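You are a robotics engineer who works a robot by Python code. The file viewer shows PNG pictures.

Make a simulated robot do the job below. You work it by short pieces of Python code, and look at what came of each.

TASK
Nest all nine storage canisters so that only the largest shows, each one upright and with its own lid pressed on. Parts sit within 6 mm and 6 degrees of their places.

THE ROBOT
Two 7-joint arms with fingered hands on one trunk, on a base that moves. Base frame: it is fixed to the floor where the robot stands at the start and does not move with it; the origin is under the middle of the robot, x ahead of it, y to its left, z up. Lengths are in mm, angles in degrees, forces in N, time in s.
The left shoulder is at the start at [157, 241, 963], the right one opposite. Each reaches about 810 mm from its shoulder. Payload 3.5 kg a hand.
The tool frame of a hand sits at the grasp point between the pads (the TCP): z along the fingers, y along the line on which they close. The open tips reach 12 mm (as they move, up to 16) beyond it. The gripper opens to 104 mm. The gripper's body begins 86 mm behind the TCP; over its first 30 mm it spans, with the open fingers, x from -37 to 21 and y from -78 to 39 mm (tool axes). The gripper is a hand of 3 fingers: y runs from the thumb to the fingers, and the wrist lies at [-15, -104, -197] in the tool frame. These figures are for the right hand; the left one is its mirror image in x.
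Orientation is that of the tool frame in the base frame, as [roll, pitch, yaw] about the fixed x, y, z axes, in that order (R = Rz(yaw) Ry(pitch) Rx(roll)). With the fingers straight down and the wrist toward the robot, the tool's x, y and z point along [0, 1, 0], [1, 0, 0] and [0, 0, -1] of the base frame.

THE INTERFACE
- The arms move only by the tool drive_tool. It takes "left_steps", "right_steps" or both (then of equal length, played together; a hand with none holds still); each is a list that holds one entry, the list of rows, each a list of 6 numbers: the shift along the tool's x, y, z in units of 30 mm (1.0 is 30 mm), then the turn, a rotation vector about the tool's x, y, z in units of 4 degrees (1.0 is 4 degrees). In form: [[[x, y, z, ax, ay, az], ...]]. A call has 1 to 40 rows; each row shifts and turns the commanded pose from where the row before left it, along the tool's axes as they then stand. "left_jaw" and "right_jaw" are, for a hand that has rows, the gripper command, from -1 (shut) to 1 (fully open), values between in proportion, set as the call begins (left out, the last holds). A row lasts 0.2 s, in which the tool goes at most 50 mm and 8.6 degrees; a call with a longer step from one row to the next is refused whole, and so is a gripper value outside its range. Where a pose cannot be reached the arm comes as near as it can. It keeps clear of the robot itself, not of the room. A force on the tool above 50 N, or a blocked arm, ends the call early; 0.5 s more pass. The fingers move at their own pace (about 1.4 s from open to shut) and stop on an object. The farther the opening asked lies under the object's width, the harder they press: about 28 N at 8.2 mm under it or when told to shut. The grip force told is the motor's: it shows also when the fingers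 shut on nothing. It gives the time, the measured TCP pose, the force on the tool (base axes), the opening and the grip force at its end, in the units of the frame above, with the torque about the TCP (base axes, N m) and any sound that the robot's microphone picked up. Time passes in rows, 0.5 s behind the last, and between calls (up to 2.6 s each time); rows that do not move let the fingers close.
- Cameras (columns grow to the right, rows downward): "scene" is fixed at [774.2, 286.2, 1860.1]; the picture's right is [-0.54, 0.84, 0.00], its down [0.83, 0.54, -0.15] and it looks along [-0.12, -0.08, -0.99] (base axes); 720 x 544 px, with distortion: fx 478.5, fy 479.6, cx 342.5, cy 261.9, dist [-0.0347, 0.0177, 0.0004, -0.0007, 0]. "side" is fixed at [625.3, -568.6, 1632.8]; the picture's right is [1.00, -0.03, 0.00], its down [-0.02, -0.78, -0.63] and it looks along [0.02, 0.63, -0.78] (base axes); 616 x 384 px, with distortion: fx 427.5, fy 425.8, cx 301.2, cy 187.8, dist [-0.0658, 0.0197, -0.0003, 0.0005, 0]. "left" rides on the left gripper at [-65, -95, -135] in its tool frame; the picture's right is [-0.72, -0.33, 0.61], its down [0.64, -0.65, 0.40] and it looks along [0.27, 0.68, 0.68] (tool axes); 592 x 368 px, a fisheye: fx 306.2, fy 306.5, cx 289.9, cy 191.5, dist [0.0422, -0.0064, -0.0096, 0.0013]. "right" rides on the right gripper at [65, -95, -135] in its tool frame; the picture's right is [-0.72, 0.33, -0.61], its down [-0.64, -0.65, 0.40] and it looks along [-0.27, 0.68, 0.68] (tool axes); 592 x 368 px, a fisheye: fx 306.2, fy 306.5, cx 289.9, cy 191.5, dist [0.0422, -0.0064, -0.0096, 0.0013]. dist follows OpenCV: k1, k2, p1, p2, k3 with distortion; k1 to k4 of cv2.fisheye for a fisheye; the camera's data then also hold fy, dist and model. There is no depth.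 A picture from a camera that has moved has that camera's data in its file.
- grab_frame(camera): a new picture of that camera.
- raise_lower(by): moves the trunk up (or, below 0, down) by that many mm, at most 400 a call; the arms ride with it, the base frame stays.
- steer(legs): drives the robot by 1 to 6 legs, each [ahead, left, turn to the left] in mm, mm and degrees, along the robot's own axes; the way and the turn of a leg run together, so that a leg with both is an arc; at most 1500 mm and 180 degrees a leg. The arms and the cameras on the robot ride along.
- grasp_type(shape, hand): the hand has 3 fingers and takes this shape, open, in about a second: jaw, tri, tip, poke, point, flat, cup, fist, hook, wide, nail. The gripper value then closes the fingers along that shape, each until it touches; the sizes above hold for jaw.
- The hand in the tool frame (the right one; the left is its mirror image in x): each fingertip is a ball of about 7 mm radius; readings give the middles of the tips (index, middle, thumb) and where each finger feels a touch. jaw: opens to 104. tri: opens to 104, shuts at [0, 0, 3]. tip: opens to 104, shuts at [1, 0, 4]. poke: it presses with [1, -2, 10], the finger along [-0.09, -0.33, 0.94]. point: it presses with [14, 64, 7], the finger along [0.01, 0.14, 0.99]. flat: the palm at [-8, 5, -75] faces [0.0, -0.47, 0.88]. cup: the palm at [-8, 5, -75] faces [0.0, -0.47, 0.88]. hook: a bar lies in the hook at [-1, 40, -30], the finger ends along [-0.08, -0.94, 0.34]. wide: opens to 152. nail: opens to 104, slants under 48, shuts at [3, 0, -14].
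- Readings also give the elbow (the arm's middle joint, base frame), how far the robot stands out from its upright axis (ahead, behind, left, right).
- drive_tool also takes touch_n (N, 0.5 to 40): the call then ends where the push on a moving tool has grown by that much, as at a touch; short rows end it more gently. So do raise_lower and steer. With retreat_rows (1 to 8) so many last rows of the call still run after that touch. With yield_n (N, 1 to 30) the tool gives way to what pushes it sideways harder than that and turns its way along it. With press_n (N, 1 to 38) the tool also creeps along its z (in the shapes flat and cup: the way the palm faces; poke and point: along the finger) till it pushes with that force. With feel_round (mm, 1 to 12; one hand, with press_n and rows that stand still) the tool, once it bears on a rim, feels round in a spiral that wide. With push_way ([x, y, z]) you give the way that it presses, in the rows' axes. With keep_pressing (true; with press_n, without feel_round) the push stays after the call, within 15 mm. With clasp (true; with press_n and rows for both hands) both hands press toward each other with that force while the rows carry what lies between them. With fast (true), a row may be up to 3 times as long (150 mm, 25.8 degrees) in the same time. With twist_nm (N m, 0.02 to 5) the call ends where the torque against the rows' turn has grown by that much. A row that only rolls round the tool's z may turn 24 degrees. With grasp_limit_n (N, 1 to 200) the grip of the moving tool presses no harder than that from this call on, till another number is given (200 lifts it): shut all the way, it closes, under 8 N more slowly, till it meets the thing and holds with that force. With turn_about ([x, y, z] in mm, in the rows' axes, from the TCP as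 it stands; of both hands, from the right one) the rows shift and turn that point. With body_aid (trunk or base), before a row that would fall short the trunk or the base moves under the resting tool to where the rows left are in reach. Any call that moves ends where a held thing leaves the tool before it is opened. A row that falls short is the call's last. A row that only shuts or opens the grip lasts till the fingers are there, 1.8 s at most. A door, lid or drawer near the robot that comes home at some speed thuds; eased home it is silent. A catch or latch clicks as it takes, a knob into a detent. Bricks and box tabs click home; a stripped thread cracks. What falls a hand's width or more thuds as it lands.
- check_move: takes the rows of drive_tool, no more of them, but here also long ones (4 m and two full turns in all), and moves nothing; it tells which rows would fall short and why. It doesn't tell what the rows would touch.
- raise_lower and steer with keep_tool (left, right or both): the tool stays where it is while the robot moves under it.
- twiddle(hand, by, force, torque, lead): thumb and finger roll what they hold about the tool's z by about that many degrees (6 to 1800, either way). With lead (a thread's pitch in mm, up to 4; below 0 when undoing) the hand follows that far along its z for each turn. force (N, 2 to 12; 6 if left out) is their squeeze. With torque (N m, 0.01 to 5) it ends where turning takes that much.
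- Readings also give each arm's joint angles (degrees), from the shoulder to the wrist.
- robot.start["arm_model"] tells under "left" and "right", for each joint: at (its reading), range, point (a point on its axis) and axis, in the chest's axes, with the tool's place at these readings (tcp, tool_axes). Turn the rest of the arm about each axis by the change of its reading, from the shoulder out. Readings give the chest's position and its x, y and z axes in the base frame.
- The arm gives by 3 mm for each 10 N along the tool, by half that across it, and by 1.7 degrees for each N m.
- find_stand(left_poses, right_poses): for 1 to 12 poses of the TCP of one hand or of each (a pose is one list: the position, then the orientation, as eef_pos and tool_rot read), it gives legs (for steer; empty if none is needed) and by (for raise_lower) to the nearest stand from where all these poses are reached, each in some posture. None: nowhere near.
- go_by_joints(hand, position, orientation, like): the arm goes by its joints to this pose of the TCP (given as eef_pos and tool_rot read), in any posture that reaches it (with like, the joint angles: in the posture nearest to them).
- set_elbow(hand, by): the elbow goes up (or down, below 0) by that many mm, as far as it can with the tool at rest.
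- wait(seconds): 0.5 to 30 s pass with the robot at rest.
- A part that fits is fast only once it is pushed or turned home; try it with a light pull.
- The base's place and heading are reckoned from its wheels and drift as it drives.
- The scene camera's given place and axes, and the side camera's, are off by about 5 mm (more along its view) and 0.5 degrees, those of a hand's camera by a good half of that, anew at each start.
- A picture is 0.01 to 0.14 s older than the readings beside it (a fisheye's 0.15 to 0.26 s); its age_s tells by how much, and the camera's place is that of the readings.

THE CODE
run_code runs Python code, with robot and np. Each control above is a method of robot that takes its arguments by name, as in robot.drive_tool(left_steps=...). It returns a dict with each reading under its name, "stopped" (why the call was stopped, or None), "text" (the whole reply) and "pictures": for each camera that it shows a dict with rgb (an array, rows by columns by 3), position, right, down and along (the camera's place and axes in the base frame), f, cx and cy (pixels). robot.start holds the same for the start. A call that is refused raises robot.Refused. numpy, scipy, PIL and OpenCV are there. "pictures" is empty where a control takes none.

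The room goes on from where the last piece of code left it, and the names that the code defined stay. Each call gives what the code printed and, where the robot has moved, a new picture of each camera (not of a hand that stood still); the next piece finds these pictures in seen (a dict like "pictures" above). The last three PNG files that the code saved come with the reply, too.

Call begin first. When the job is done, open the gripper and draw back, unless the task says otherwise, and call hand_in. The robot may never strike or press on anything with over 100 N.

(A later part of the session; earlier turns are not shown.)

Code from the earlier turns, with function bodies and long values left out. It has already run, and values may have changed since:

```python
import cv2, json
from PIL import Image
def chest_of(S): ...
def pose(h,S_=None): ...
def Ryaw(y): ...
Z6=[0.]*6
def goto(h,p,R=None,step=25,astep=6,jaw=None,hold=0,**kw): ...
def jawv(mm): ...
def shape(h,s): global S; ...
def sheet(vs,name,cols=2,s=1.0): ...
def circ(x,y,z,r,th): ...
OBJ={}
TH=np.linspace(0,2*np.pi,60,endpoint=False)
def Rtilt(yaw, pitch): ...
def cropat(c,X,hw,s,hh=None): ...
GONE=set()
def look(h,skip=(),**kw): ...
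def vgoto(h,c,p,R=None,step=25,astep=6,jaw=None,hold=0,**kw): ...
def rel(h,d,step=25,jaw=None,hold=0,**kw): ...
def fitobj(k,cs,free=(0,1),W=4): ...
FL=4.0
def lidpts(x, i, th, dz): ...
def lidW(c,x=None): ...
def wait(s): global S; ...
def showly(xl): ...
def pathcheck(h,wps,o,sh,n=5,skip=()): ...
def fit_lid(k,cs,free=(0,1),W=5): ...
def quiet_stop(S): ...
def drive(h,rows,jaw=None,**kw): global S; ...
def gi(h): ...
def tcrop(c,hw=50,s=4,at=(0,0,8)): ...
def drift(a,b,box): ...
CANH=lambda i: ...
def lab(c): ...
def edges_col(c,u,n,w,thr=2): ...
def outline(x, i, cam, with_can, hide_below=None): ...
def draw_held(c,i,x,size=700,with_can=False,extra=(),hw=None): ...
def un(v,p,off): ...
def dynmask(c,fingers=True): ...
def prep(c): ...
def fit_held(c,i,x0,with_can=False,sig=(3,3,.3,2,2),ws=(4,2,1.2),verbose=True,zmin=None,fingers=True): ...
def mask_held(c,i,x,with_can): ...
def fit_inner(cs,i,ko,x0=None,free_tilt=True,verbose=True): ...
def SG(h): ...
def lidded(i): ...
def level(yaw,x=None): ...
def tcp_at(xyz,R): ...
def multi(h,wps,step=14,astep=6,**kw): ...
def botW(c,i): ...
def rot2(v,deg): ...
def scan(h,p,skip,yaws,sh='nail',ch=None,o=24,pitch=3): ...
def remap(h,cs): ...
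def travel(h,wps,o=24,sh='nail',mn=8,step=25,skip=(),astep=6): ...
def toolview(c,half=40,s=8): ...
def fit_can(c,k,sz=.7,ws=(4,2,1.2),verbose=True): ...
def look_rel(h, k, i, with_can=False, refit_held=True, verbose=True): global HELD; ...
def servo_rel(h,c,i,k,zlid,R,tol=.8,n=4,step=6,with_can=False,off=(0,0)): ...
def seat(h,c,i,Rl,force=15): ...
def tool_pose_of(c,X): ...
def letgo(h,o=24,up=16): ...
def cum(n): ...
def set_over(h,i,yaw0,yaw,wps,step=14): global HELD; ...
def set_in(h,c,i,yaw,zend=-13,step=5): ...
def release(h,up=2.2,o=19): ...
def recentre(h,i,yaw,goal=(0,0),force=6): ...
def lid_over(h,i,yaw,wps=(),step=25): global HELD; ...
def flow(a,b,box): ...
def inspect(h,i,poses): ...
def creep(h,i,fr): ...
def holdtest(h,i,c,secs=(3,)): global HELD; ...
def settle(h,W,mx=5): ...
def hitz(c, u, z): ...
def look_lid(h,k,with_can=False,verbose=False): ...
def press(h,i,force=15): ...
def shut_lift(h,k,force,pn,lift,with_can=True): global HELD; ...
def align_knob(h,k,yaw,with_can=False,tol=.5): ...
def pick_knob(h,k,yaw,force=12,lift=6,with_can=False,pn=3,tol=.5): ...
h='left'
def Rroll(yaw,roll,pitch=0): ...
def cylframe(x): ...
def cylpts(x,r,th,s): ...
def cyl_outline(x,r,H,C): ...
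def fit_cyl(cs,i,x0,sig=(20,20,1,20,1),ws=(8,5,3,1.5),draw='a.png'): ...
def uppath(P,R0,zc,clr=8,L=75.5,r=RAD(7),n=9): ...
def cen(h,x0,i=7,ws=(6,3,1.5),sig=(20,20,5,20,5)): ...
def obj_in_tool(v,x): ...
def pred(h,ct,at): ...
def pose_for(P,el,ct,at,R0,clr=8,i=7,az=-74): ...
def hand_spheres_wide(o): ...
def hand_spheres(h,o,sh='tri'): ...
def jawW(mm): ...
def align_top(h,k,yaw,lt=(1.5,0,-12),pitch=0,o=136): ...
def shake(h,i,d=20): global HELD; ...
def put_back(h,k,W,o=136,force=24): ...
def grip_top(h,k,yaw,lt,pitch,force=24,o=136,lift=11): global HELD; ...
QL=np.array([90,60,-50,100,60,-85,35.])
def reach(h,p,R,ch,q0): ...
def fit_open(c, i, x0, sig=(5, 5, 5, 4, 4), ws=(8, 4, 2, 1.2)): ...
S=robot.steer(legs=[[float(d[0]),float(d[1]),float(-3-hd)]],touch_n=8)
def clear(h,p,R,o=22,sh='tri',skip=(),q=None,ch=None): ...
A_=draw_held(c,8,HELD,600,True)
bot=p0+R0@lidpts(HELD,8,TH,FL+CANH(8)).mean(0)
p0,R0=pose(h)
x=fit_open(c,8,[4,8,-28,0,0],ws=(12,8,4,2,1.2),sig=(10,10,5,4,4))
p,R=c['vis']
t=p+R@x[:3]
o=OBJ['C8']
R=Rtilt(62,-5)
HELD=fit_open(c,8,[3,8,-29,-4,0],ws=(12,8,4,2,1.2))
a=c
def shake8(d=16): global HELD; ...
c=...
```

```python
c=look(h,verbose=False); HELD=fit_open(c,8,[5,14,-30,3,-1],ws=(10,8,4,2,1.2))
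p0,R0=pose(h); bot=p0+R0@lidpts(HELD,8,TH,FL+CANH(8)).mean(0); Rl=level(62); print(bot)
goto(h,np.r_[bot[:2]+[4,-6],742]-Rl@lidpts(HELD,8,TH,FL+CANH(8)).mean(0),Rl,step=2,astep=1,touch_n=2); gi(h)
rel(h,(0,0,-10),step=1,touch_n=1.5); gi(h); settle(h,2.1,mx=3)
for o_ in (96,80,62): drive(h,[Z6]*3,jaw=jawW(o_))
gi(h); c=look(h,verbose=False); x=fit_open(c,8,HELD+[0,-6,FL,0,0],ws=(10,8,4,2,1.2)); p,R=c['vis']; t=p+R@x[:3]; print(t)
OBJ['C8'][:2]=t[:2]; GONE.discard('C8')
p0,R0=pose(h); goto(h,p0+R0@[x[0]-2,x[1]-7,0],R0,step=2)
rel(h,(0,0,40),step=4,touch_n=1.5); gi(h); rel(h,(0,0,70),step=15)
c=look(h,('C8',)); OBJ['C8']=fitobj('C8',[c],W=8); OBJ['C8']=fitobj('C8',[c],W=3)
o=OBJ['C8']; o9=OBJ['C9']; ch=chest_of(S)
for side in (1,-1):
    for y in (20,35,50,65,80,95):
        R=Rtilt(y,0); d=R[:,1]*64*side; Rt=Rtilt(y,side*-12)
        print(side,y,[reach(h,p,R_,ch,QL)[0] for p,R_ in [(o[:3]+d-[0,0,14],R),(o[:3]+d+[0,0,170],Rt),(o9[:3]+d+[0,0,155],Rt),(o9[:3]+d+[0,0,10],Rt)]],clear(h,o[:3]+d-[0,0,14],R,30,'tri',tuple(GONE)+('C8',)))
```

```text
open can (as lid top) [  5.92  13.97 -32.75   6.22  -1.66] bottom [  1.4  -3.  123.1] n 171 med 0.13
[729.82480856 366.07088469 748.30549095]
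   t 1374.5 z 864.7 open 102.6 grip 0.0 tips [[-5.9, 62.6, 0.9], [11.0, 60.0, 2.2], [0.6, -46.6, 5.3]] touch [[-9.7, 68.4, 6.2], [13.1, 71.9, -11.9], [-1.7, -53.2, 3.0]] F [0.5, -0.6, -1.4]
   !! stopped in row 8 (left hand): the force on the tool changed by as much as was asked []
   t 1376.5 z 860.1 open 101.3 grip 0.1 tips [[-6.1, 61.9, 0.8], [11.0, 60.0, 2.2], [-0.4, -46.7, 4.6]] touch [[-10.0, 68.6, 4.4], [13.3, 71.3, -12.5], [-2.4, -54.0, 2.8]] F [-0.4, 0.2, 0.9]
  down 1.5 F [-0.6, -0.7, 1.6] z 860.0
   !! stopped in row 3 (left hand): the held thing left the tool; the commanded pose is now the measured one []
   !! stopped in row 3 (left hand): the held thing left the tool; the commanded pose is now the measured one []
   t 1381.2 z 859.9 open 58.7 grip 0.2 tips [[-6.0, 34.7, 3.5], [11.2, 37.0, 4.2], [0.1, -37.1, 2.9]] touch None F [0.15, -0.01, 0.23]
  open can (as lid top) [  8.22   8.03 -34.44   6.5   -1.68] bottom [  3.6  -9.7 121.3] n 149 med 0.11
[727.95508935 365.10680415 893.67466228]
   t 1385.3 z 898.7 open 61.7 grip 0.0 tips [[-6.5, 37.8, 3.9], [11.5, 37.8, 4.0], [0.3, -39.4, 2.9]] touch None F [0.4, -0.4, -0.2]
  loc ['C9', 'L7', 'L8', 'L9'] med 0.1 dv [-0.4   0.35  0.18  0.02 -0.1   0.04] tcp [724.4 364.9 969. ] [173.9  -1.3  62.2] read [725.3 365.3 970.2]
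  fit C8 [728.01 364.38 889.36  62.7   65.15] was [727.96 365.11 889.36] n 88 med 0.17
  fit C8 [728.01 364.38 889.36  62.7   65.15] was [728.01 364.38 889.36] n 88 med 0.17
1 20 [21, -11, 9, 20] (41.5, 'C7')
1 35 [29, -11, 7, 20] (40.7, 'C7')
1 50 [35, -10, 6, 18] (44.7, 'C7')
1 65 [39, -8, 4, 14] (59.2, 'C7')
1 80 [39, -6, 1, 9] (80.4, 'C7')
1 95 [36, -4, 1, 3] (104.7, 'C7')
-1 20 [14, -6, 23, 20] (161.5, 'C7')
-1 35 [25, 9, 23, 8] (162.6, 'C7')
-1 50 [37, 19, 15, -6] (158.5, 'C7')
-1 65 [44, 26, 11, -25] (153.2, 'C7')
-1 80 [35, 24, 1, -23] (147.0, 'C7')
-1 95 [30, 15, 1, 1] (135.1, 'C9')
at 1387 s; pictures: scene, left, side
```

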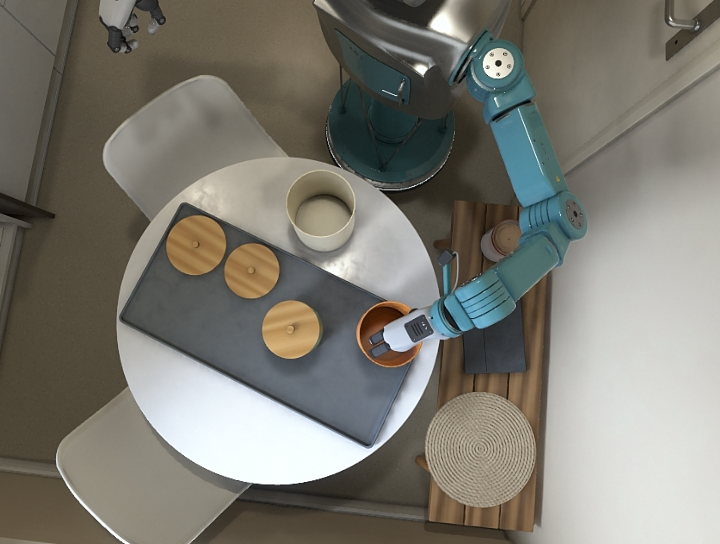

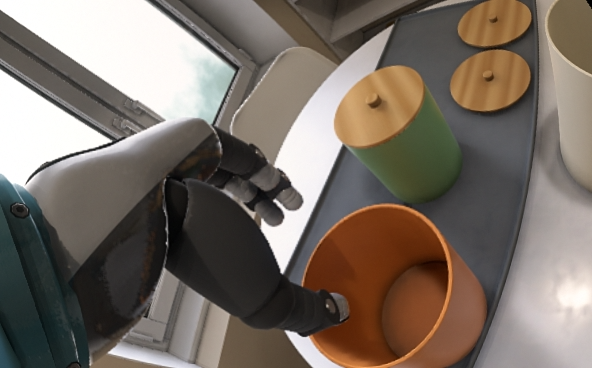

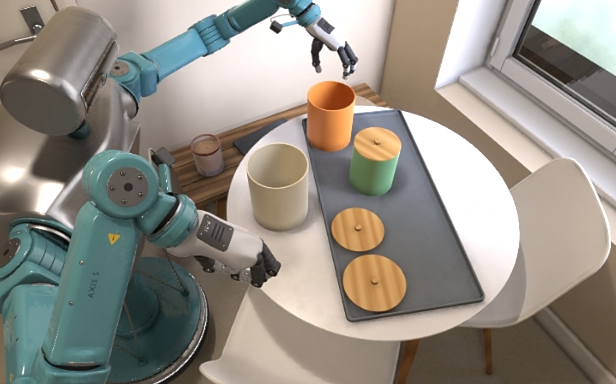

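```python
shape(h,'jaw'); drive(h,[Z6]*4,jaw=jawv(30),grasp_limit_n=200)
o=OBJ['C8']; yaw=50; R=Rtilt(yaw,6); d=Ryaw(yaw)[:,1]*-64
pg=o[:3]+d+[0,0,-12]-R@[2,0,0]
travel(h,[(pg+[0,0,50],R)],o=30,sh='tri',mn=5)
c=look(h,('C8',)); x=fit_can(c,'C8'); c['vis']=(c['vis'][0]+o[:3]-x,c['vis'][1])
vgoto(h,c,pg,R,step=3,touch_n=1.5); gi(h); assert not S['stopped']
drive(h,[Z6]*3,jaw=jawv(12)); drive(h,[Z6]*5,jaw=-1,grasp_limit_n=26); gi(h); GONE.add('C8')
c=look(h,verbose=False); HELD=fit_open(c,8,[2,63,-18,6,0]); a=c
rel(h,(0,0,8),step=1.5); wait(.5); gi(h)
c=look(h,verbose=False); HELD=fit_open(c,8,HELD+[0,0,FL,3,0],ws=(12,8,4,2,1.2),sig=(8,8,8,6,4))
sheet([draw_held(v,8,HELD,700,True) for v in (a,c)],'a.png',2)
```

```text
[((29.4, 'C8', 0), 0)] ['every row is in reach']
  loc ['L7', 'L8', 'L9'] med 0.14 dv [ 1.01  0.96 -0.3  -0.06 -0.15  0.08] tcp [676.4 403.4 926.5] [174.    0.4  50. ] read [676.8 404.8 926.2]
  can C8 moved [-0.75 -0.59  0.17] n 189 43 med 0.2
   t 1395.6 z 876.6 open 29.5 grip 0.0 tips [[-6.7, 21.6, 3.9], [10.9, 21.4, 4.6], [0.3, -23.4, 2.7]] touch None F [0.2, -0.6, 0.4]
   t 1398.5 z 876.6 open 0.0 grip 25.8 tips [[-6.1, 5.5, 2.0], [9.8, 5.6, 4.2], [-0.8, -8.1, 1.9]] touch [[-6.6, 1.5, 3.6], [10.4, 0.0, 3.8], [-0.5, -4.5, 3.0]] F [-0.07, -0.01, 0.15]
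  open can (as lid top) [  3.52  66.8  -10.33   7.23  -0.48] bottom [  2.2  47.1 145.3] n 204 med 0.15
   t 1401.2 z 884.2 open 0.0 grip 25.8 tips [[-5.0, 4.5, 3.1], [10.4, 5.1, 3.8], [-0.8, -8.1, 1.9]] touch [[-7.1, 1.3, 3.3], [9.7, 0.2, 3.7], [-1.6, -3.2, 3.6]] F [0.4, -0.18, -1.91]
  open can (as lid top) [ 6.8  67.43 -6.41 10.75  0.63] bottom [  8.5  38.2 147.7] n 209 med 0.14
at 1402 s; pictures: scene, left, side, a.png
```

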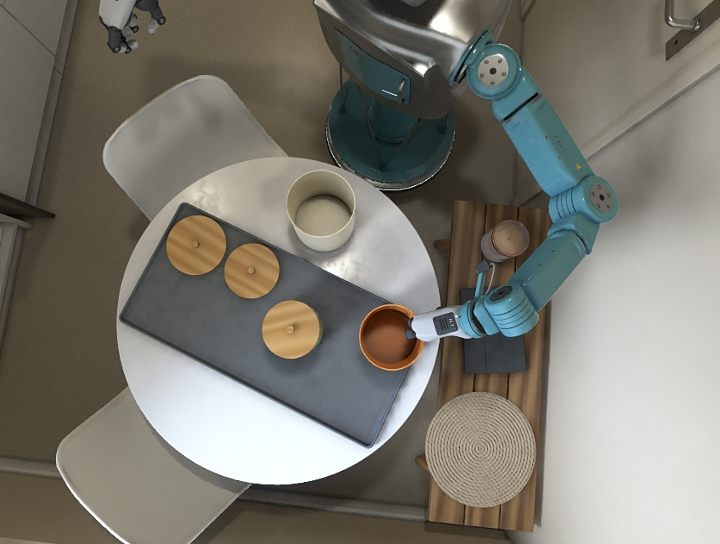

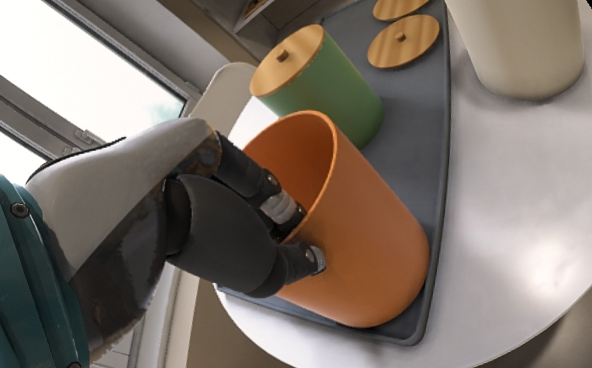

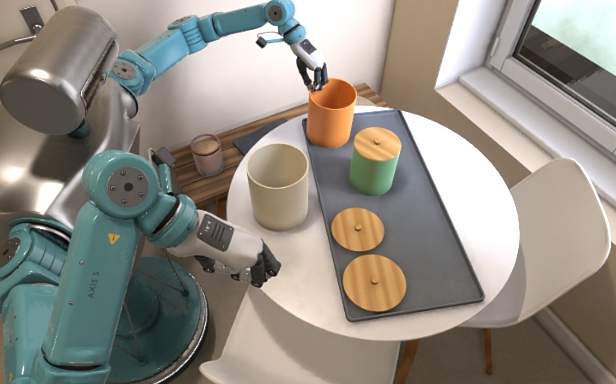

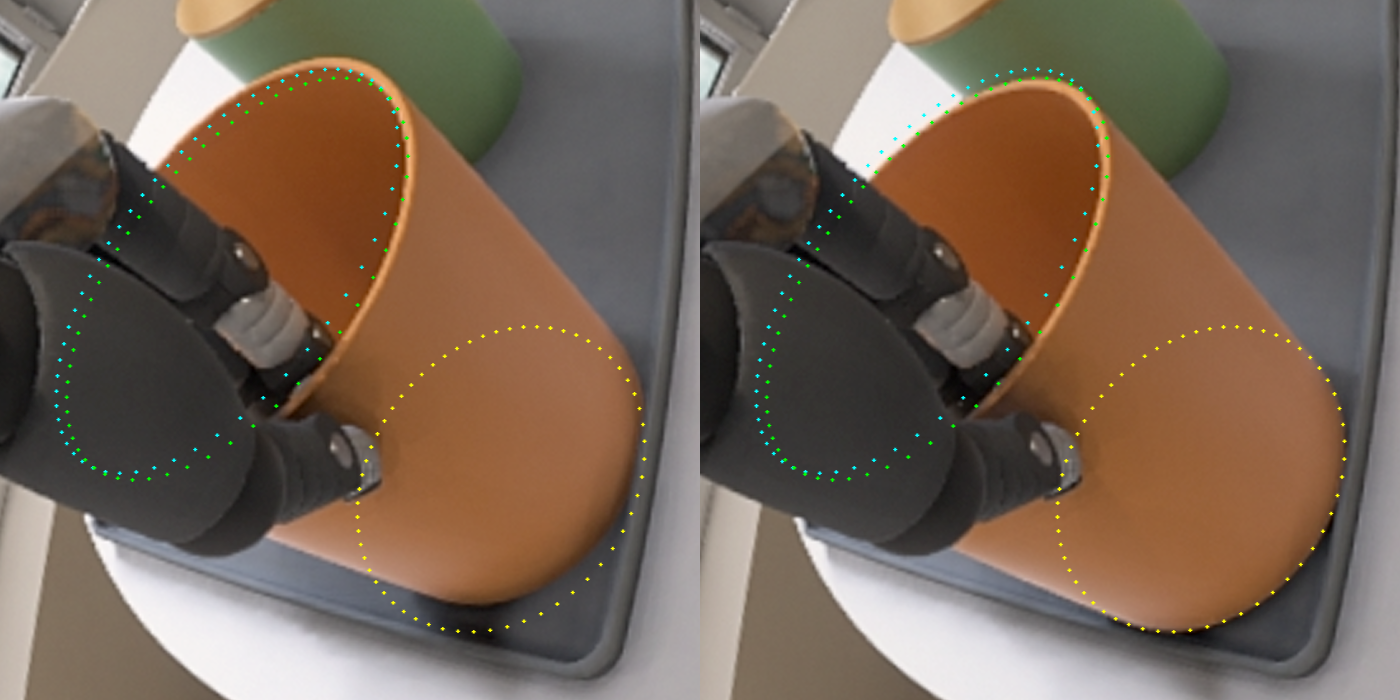

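```python
def refit8(ws=(8,4,2,1.2)):
    global HELD
    c=look(h,verbose=False); HELD=fit_open(c,8,HELD+[0,0,FL,0,0],ws=ws,sig=(6,6,6,5,4)); return c
def bot8(): return lidpts(HELD,8,TH,FL+CANH(8)).mean(0)
p0,R0=pose(h); top=p0+R0@HELD[:3]
Rl=level(50); goto(h,tcp_at(top+[8,-10,8],Rl),Rl,step=2,astep=1); wait(1); gi(h); a=refit8()
p0,R0=pose(h); d=16
multi(h,[(p0+np.array(v),R0) for v in [(0,-d,0),(0,-d,0),(0,0,0),(0,0,0),(d,0,0),(d,0,0),(0,0,0),(0,0,0),(0,0,d*.7),(0,0,d*.7),(0,0,0),(0,0,0)]],step=d+.1); gi(h)
wait(2); c=refit8(); wait(4); c=refit8(); gi(h)
sheet([draw_held(v,8,HELD,700,True) for v in (a,c)],'a.png',2)
```

```text
t 1404.6 z 886.3 open 0.0 grip 26.1 tips [[-6.4, 6.0, 3.6], [10.9, 5.4, 3.7], [-0.4, -7.0, 1.5]] touch [[-6.6, 1.6, 3.6], [10.9, 0.0, 3.4], [-1.6, -3.7, 2.9]] F [0.19, -0.17, -2.09]
  open can (as lid top) [ 6.1  68.13  0.23 16.33 -1.5 ] bottom [  2.1  24.  150.7] n 216 med 0.17
   t 1407.7 z 887.6 open 0.0 grip 25.8 tips [[-6.6, 5.2, 4.1], [14.2, 4.0, 4.2], [0.1, -7.9, 1.5]] touch [[-8.2, 2.3, 2.6], [14.4, 0.6, 3.0], [-0.2, -3.7, 2.8]] F [-0.3, 0.2, -1.7]
  open can (as lid top) [ 8.81 67.67  0.57 16.77 -1.  ] bottom [  6.1  22.4 150.7] n 214 med 0.17
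  open can (as lid top) [ 4.68 67.52  0.42 16.67 -0.5 ] bottom [  3.3  22.5 150.7] n 215 med 0.14
   t 1414.7 z 887.3 open 0.0 grip 25.5 tips [[-5.5, 4.8, 3.9], [11.5, 4.3, 4.1], [1.2, -8.5, 2.5]] touch [[-5.6, 0.8, 1.5], [11.5, 0.1, 3.9], [0.5, -3.5, 4.7]] F [0.23, 0.0, -1.49]
at 1415 s; pictures: scene, left, side, a.png
```

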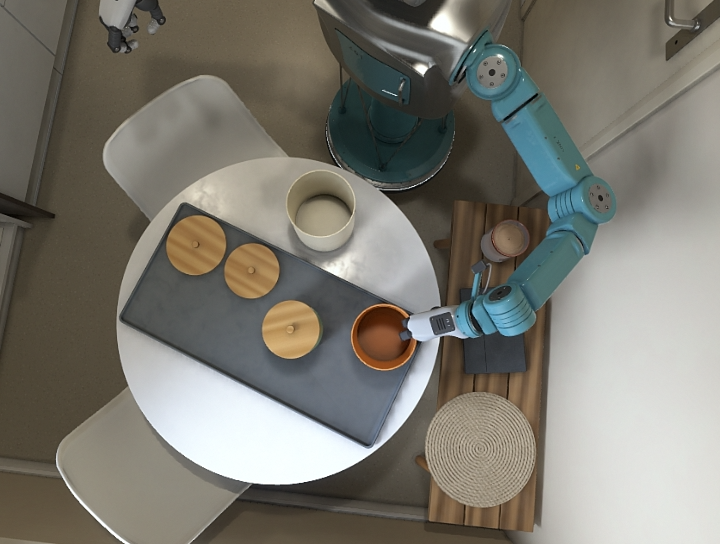

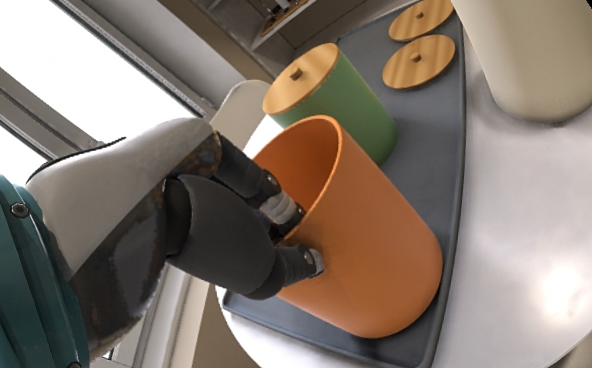

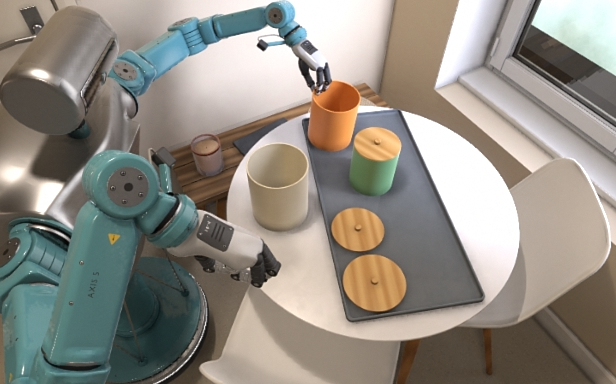

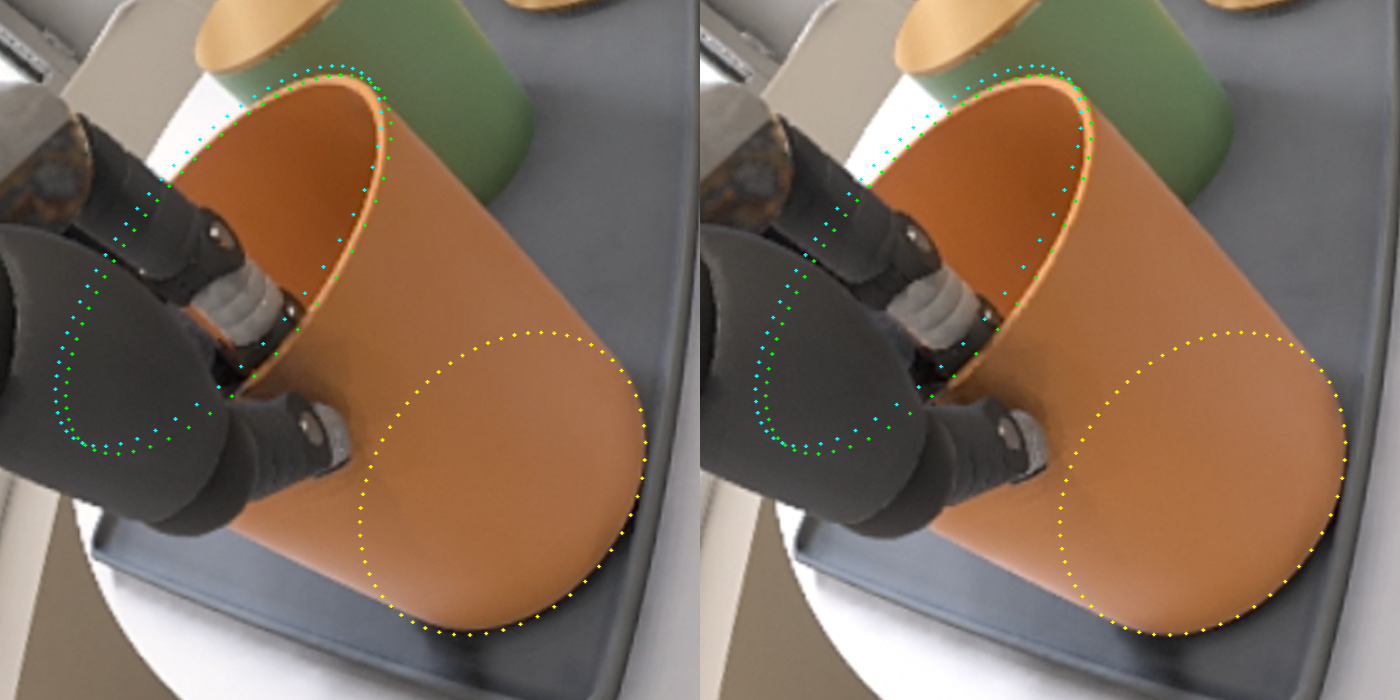

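```python
for it in range(3):
    p0,R0=pose(h); top=p0+R0@HELD[:3]; Rl=level(50)
    goto(h,tcp_at(np.r_[top[:2],736.6+156.85+12],Rl),Rl,step=2,astep=1); wait(1.5); gi(h); th0=HELD[3]; c=refit8((12,8,4,2,1.2))
    p0,R0=pose(h); print('  lowest',(p0+lidpts(HELD,8,TH,FL+CANH(8))@R0.T)[:,2].min().round(1))
    if abs(HELD[3]-th0)<1.5: break
Image.fromarray(draw_held(c,8,HELD,700,True)).save('a.png')
ch=chest_of(S); o9=OBJ['C9']
for y in (-20,-10,0,10,20,30,40):
    Rl=level(y); print(y,[reach(h,tcp_at(o9[:3]+[0,0,z],Rl),Rl,ch,QL)[0] for z in (172,100,25)])
```

```text
t 1418.0 z 885.0 open 0.0 grip 26.1 tips [[-6.6, 4.9, 3.2], [9.0, 4.4, 4.6], [0.0, -8.8, 2.5]] touch [[-7.8, 1.2, 2.1], [11.1, 0.8, 2.2], [0.7, -3.5, 3.9]] F [-0.07, 0.0, -1.9]
  open can (as lid top) [ 3.3  67.71  6.   21.3  -0.08] bottom [  3.1  10.7 152.1] n 217 med 0.15
  lowest 737.4
   t 1421.5 z 887.5 open 0.0 grip 26.3 tips [[-5.4, 5.3, 4.0], [9.8, 2.2, 4.6], [-2.4, -8.3, 2.9]] touch [[-6.8, 2.2, 2.0], [9.9, -1.1, 2.3], [-3.1, -4.2, 4.3]] F [0.24, -0.03, -1.95]
  open can (as lid top) [10.86 66.86  6.81 21.12 -3.03] bottom [  2.8  10.4 152.9] n 214 med 0.17
  lowest 745.8
-20 [3, 8, 13]
-10 [12, 17, 22]
0 [20, 26, 32]
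10 [27, 26, 23]
20 [25, 17, 13]
30 [17, 9, 4]
40 [11, 2, -14]
at 1422 s; pictures: scene, left, side, a.png
```

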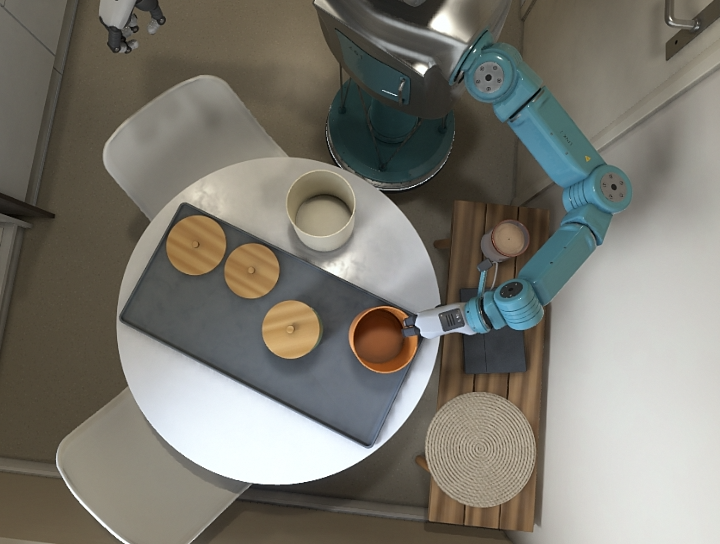

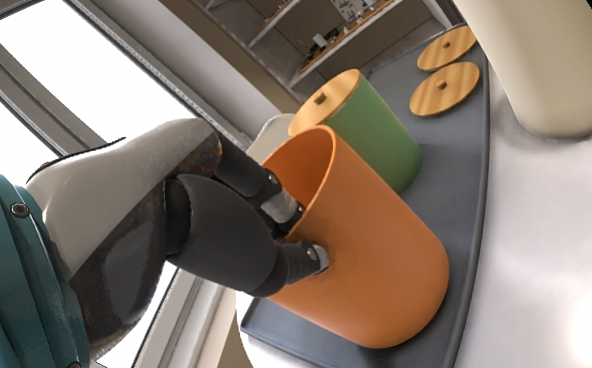

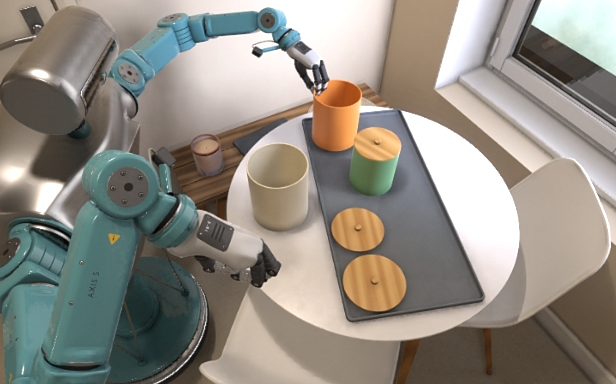

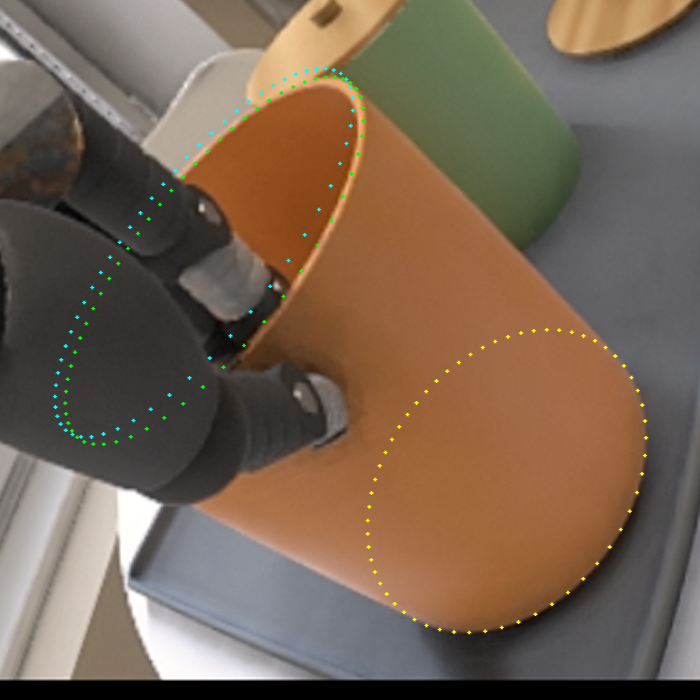

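```python
HELD=np.array([6.5,67.3,6.5,21.2,-1.3]); H8=FL+CANH(8); o9=OBJ['C9']
p0,R0=pose(h); top=p0+R0@HELD[:3]; zt=o9[2]+H8+14
W=[(tcp_at((top[0]-10,top[1]-15,zt),level(45)),level(45)),(tcp_at((o9[0],o9[1],zt),level(10)),level(10))]
m,ok=pathcheck(h,W,12,'tri',n=4); assert ok and m>15
multi(h,W[:1],step=8); gi(h); assert not S['stopped']
multi(h,W[1:],step=8,astep=2); gi(h); assert not S['stopped']
def look89():
    global HELD
    c=look(h,('C9',),verbose=False); HELD=fit_open(c,8,HELD+[0,0,FL,0,0],ws=(8,4,2,1.2),sig=(6,6,6,5,4))
    mask_held(c,8,HELD,True); x=fit_can(c,'C9'); d=OBJ['C9'][:3]-x
    c['vis']=(c['vis'][0]+d,c['vis'][1]); c['cc']=dict(c['cc'],position=c['cc']['position']+d)
    print('  top',(lidW(c)-OBJ['C9'][:3]).round(1),'bottom',(botW(c,8)-OBJ['C9'][:3]).round(1)); return c
c=look89()
Image.fromarray(draw_held(c,8,HELD,800,True,[circ(*o9[:3],o9[4],TH)])).save('a.png')
```

```text
[((130.8, 'wall', 0), 0), ((136.8, 'C9', 0), 0)] ['every row is in reach']
   t 1426.8 z 1054.8 open 0.0 grip 26.0 tips [[-5.4, 5.3, 4.0], [10.2, 3.9, 3.9], [-0.8, -7.5, 2.5]] touch [[-6.9, 1.8, 2.7], [9.0, -0.1, 2.1], [-0.8, -3.8, 3.3]] F [0.2, -1.1, -0.7]
   t 1433.6 z 1054.4 open 0.0 grip 25.9 tips [[-6.3, 4.6, 2.8], [10.2, 3.9, 3.9], [-1.1, -8.0, 2.0]] touch [[-7.0, 2.3, 1.8], [10.3, -0.3, 2.2], [-1.1, -4.7, 4.4]] F [-0.1, 0.0, -2.9]
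  open can (as lid top) [ 7.52 67.07  7.4  22.12 -2.03] bottom [  2.1   8.  152.6] n 218 med 0.18
  can C9 moved [-0.34 -0.9   0.07] n 150 35 med 0.28
  top [  2.2   0.  170.2] bottom [ 0.6  3.  13.4]
at 1434 s; pictures: scene, left, side, a.png
```

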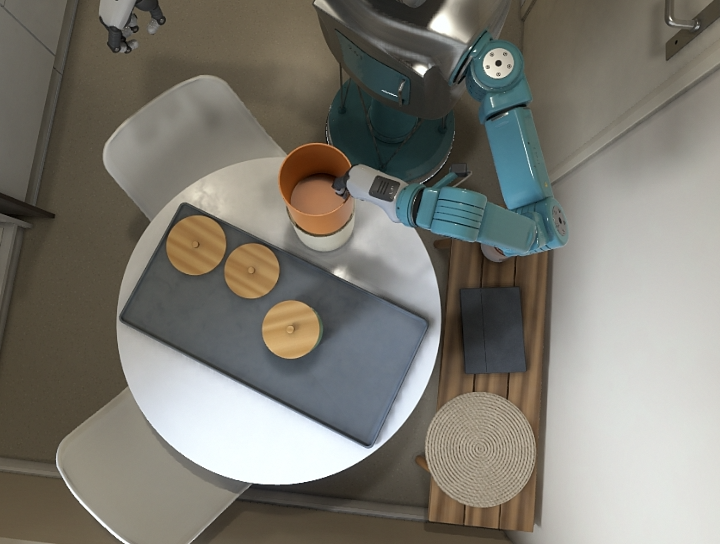

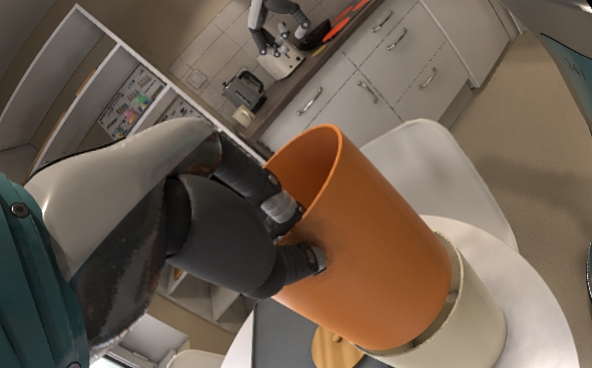

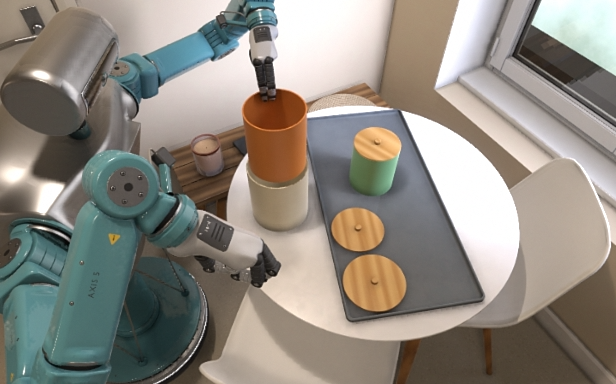

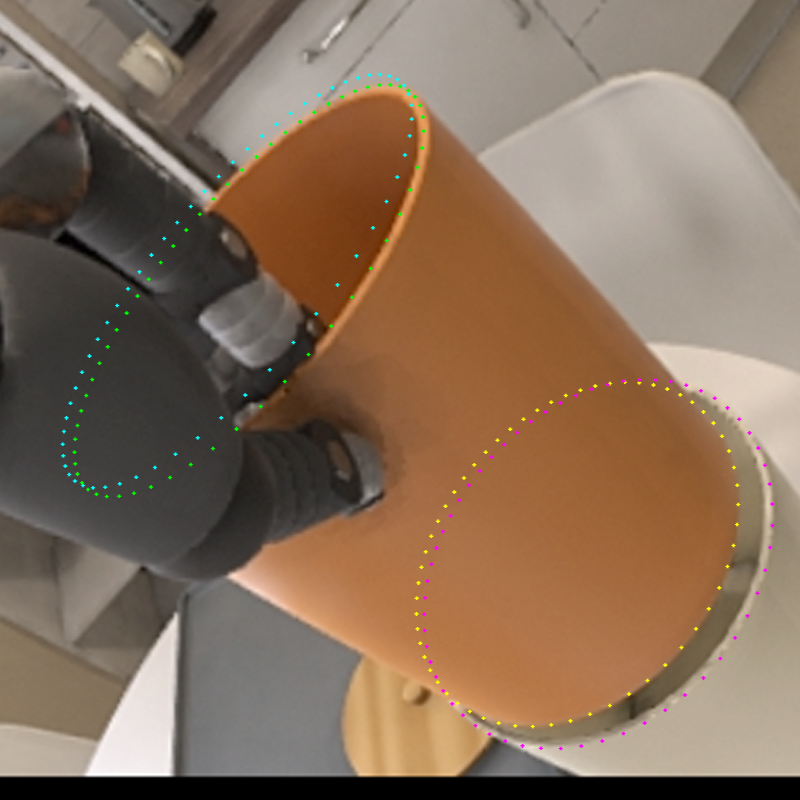

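```python
def to_bottom(c,z,step,touch=1.5,R=None):
    p,R0=c['vis']; R=R0 if R is None else R
    vgoto(h,c,np.r_[o9[:2],o9[2]+z]-R@bot8(),R,step=step,astep=1,touch_n=touch); gi(h)
to_bottom(c,5,2,R=level(10)); assert not S['stopped']; wait(1); c=look89()
if np.linalg.norm((botW(c,8)-o9[:3])[:2])>2: to_bottom(c,4,1); assert not S['stopped']; wait(1); c=look89()
to_bottom(c,-14,2); c=look89()
Image.fromarray(draw_held(c,8,HELD,800,True,[circ(*o9[:3],o9[4],TH)])).save('a.png')
```

```text
t 1435.8 z 1045.7 open 0.0 grip 26.3 tips [[-5.8, 5.0, 3.4], [10.2, 3.9, 3.9], [-1.1, -8.0, 2.0]] touch [[-6.6, 1.6, 1.8], [9.4, 0.1, 3.0], [-1.2, -4.3, 3.3]] F [0.1, 0.1, -1.8]
  open can (as lid top) [ 5.12 67.27  7.46 21.92 -1.94] bottom [ -0.    8.7 152.9] n 217 med 0.15
  can C9 moved [0.14 0.67 0.01] n 147 38 med 0.22
  top [ -2.3  -0.3 161.7] bottom [-1.9 -1.   4.8]
   t 1438.4 z 1044.7 open 0.0 grip 26.3 tips [[-7.0, 3.7, 3.2], [10.0, 3.8, 4.0], [-1.2, -8.9, 3.4]] touch [[-8.1, 0.9, 2.2], [11.3, 0.9, 2.3], [-0.5, -5.2, 4.8]] F [-1.0, -0.4, -1.1]
  open can (as lid top) [ 8.7  67.54  7.92 21.94 -3.76] bottom [ -1.3   9.  153.1] n 215 med 0.18
  can C9 moved [ 0.05 -0.04  0.  ] n 19 8 med 0.45
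  top [  1.8   0.9 159.8] bottom [-3.2 -0.5  3. ]
   t 1442.1 z 1026.7 open 0.0 grip 25.8 tips [[-6.8, 5.9, 4.2], [11.1, 4.5, 4.9], [-2.4, -7.6, 1.8]] touch [[-8.0, 2.5, 1.9], [10.0, 1.1, 3.2], [-1.8, -3.2, 4.0]] F [0.2, 0.1, -1.6]
  open can (as lid top) [ 7.59 67.65  8.55 22.53 -4.35] bottom [ -4.    7.6 153. ] n 187 med 0.16
  can C9 moved [-3.23 -1.49 -0.04] n 177 0 med 0.13
  top [  8.3   1.3 142.5] bottom [  1.7   1.1 -14.2]
at 1443 s; pictures: scene, left, side, a.png
```

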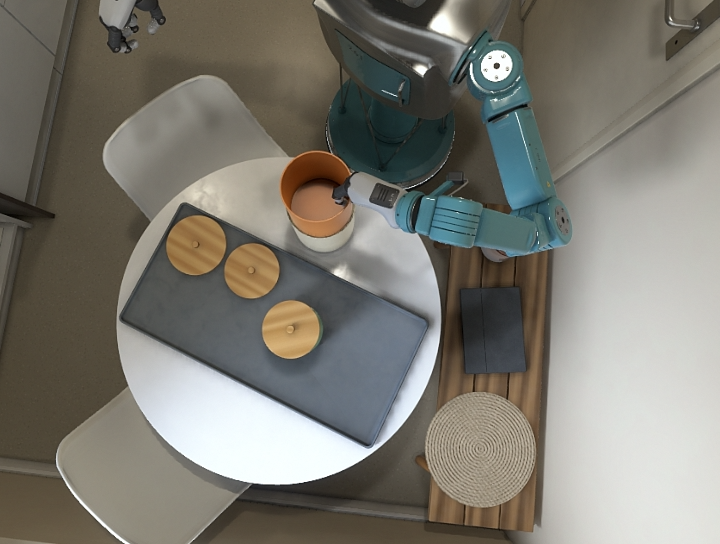

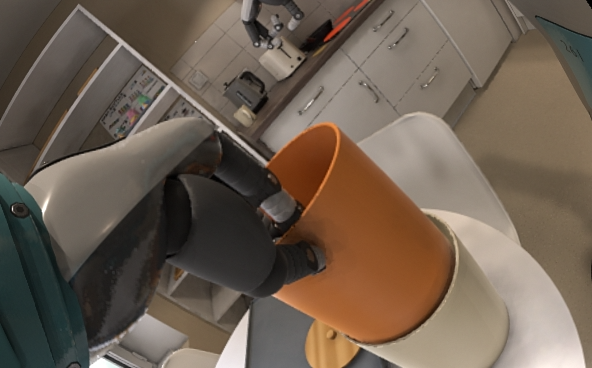

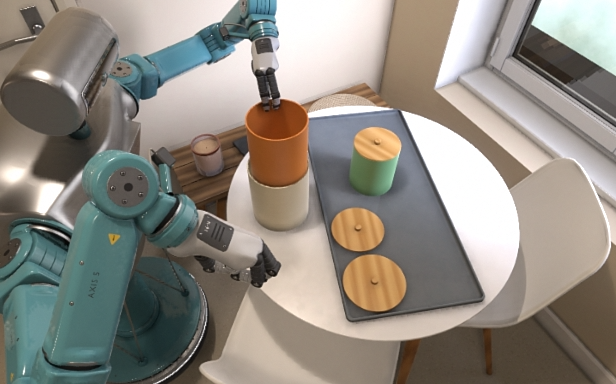

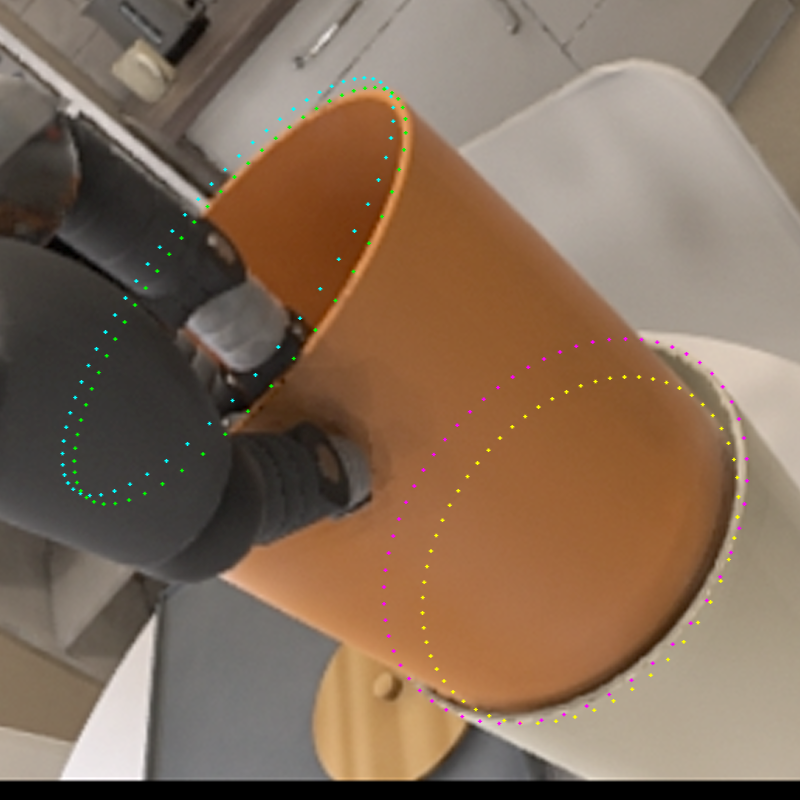

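```python
for z in (-30,-75,-120):
    to_bottom(c,z,4,touch=2,R=level(10))
    stp=S['stopped']; c=look89()
    if stp: break
Image.fromarray(draw_held(c,8,HELD,800,True,[circ(*o9[:3],o9[4],TH)])).save('a.png')
```

```text
t 1444.2 z 1012.1 open 0.0 grip 26.3 tips [[-5.5, 5.9, 3.4], [10.4, 4.0, 3.5], [-1.3, -8.8, 2.7]] touch [[-6.9, 1.7, 1.9], [9.8, -0.5, 2.8], [-0.7, -3.5, 3.7]] F [0.8, -0.9, -1.8]
  open can (as lid top) [ 8.57 67.09  8.61 22.66 -2.88] bottom [  0.9   6.7 153.2] n 167 med 0.16
  can C9 moved [ 1.66  2.02 -0.04] n 171 0 med 0.13
  top [ -3.6  -1.4 127.1] bottom [  0.3  -0.5 -29.7]
   t 1447.5 z 965.7 open 0.0 grip 26.1 tips [[-5.5, 5.9, 3.4], [10.4, 4.0, 3.5], [-0.7, -8.5, 2.2]] touch [[-7.3, 1.6, 2.2], [9.9, 0.2, 1.7], [-0.4, -3.9, 3.7]] F [0.9, -0.3, -1.7]
  open can (as lid top) [ 8.38 67.11  8.75 22.94 -2.47] bottom [  1.8   6.  153. ] n 120 med 0.18
  can C9 moved [ 1.27  1.12 -0.04] n 204 10 med 0.11
  top [-0.8 -0.1 81.4] bottom [  0.1   0.8 -75.4]
   t 1450.9 z 921.5 open 0.0 grip 25.8 tips [[-5.5, 5.9, 3.4], [10.4, 4.0, 3.5], [-0.7, -8.5, 2.2]] touch [[-7.1, 2.6, 1.1], [10.0, -0.5, 1.2], [-1.3, -4.6, 3.8]] F [-0.5, 0.4, -1.6]
  open can (as lid top) [ 5.33 55.2  -0.98 24.59 -3.99] bottom [ -5.3 -10.  141.3] n 133 med 0.19
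  can C9 moved [ 2.1   1.62 -0.01] n 44 0 med 0.19
  top [-5.6 12.  41.6] bottom [ -10.3   15.8 -115.1]
at 1451 s; pictures: scene, left, side, a.png
```

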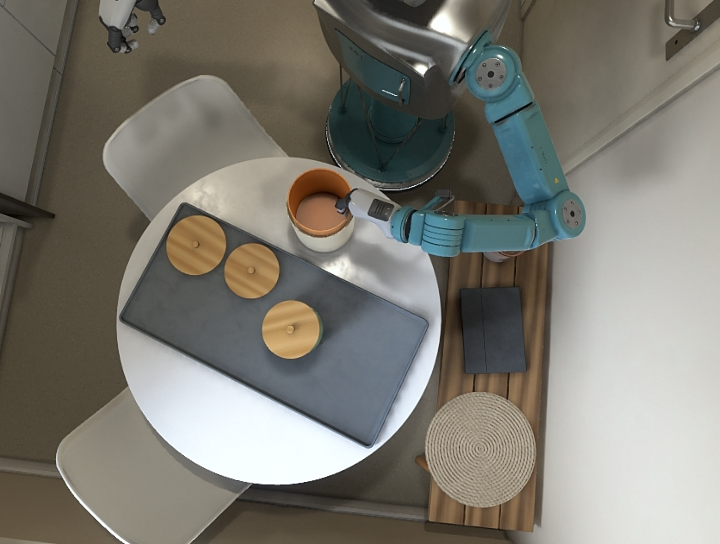

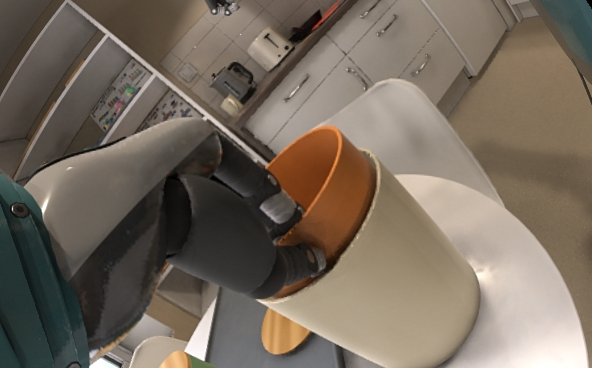

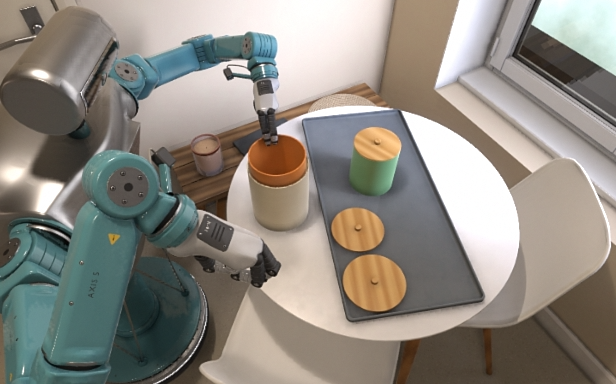

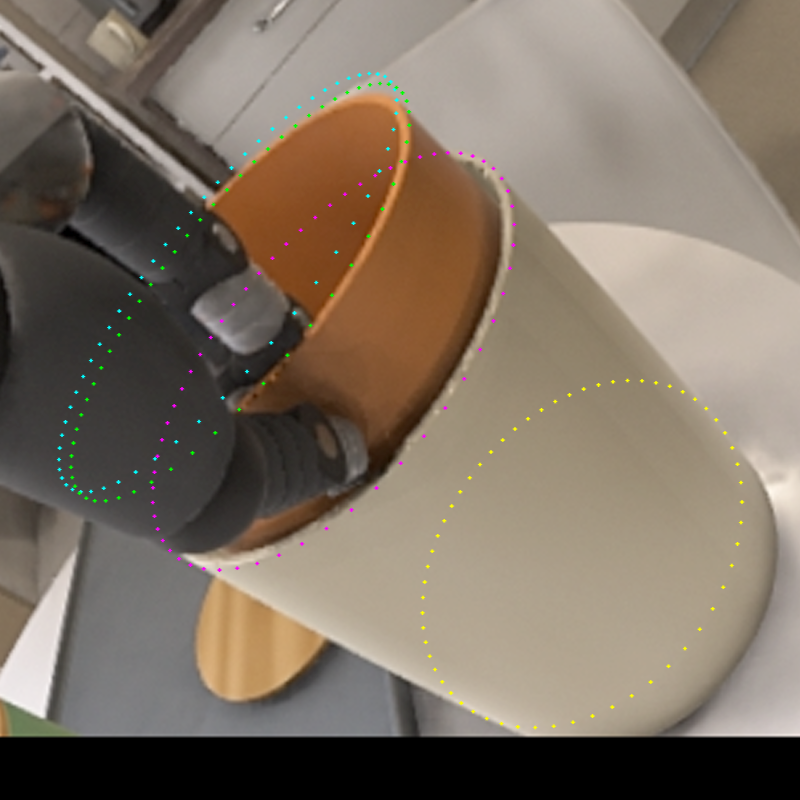

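```python
rel(h,(0,0,-14),step=1,touch_n=1.2); gi(h)
rel(h,(0,0,1.5),step=1)
for f in (6,3,1.5,1):
    drive(h,[Z6]*4,jaw=-1,grasp_limit_n=f); gi(h)
    if S['stopped'] or S['left_mean force'][2]>-.6: break
drive(h,[Z6]*4,jaw=jawv(14)); gi(h)
rel(h,(0,0,12),step=2); rel(h,(0,0,60),step=10); gi(h)
drive(h,[Z6]*2,grasp_limit_n=25)
travel(h,[((595,150,1000),Rtilt(25,0))],o=14,sh='tri')
v1=look(h,('C9',)); 
travel(h,[((620,160,1000),Rtilt(55,0))],o=14,sh='tri')
v2=look(h,('C9',))
OBJ['C9']=fitobj('C9',[v1,v2],W=5)
sheet([cropat(v['cc'],OBJ['C9'][:3],120,600) if False else cv2.resize(v['rgb'][60:368,240:548],(700,700),interpolation=cv2.INTER_CUBIC) for v in (v1,v2)],'a.png',2)
```

```text
!! stopped in row 5 (left hand): the force on the tool changed by as much as was asked []
   t 1452.8 z 919.0 open 0.0 grip 25.9 tips [[-5.5, 5.9, 3.4], [10.4, 4.0, 3.5], [-0.7, -8.5, 2.2]] touch [[-5.7, 1.6, 1.5], [10.4, 0.5, 2.4], [-1.3, -3.5, 4.1]] F [1.2, 0.2, -2.1]
   t 1454.6 z 919.9 open 0.0 grip 6.8 tips [[-6.2, 5.7, 4.1], [10.4, 6.1, 5.1], [-0.4, -10.2, 2.7]] touch [[-7.7, 1.8, 2.3], [10.4, 1.5, 3.7], [-0.4, -5.4, 4.6]] F [0.17, -0.22, -1.96]
   t 1455.6 z 919.9 open 0.0 grip 3.5 tips [[-6.2, 5.7, 4.1], [10.4, 6.1, 5.1], [-0.4, -10.2, 2.7]] touch [[-7.7, 2.2, 1.8], [12.0, 0.8, 2.3], [-1.1, -5.4, 6.2]] F [0.33, -0.42, -1.99]
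   t 1456.5 z 920.1 open 0.0 grip 1.4 tips [[-5.7, 6.7, 4.0], [10.4, 6.1, 5.1], [0.2, -10.9, 4.3]] touch [[-7.9, 2.3, 1.1], [11.6, 1.2, 3.4], [-0.6, -6.7, 8.8]] F [0.01, -0.62, -1.81]
   t 1457.4 z 920.0 open 0.0 grip 1.0 tips [[-5.7, 6.7, 4.0], [10.4, 6.1, 5.1], [-1.3, -10.8, 4.5]] touch [[-8.2, 3.3, 0.4], [11.6, 1.4, 3.9], [-1.4, -6.5, 7.7]] F [-0.1, -0.71, -1.26]
   t 1459.2 z 920.1 open 15.1 grip 0.0 tips [[-6.4, 13.6, 3.8], [11.0, 14.1, 3.7], [0.5, -15.2, 2.8]] touch None F [0.01, -0.11, -0.37]
   t 1462.3 z 994.5 open 15.1 grip 0.1 tips [[-6.4, 13.6, 3.8], [11.0, 14.1, 3.7], [0.5, -15.2, 2.8]] touch None F [-0.2, 0.2, 0.4]
[((77.8, 'C9', 0), 0)] ['every row is in reach']
  loc ['L9'] med 0.1 dv [ 0.09 -0.12 -0.05 -0.03 -0.01 -0.  ] tcp [595.  148.3 999. ] [-179.9   -0.2   25. ] read [594.2 148.3 998.5]
[((85.1, 'C9', 0), 0)] ['every row is in reach']
  loc ['L8', 'L9'] med 0.1 dv [-0.17  0.13 -0.29 -0.01  0.03  0.01] tcp [ 620.3  161.3 1000.2] [179.9   0.3  55. ] read [ 621.   158.6 1000.8]
  fit C9 [582.78 100.91 902.7   69.47  71.79] was [583.7  99.7 902.7] n 204 med 0.31
at 1467 s; pictures: scene, left, side, a.png
```

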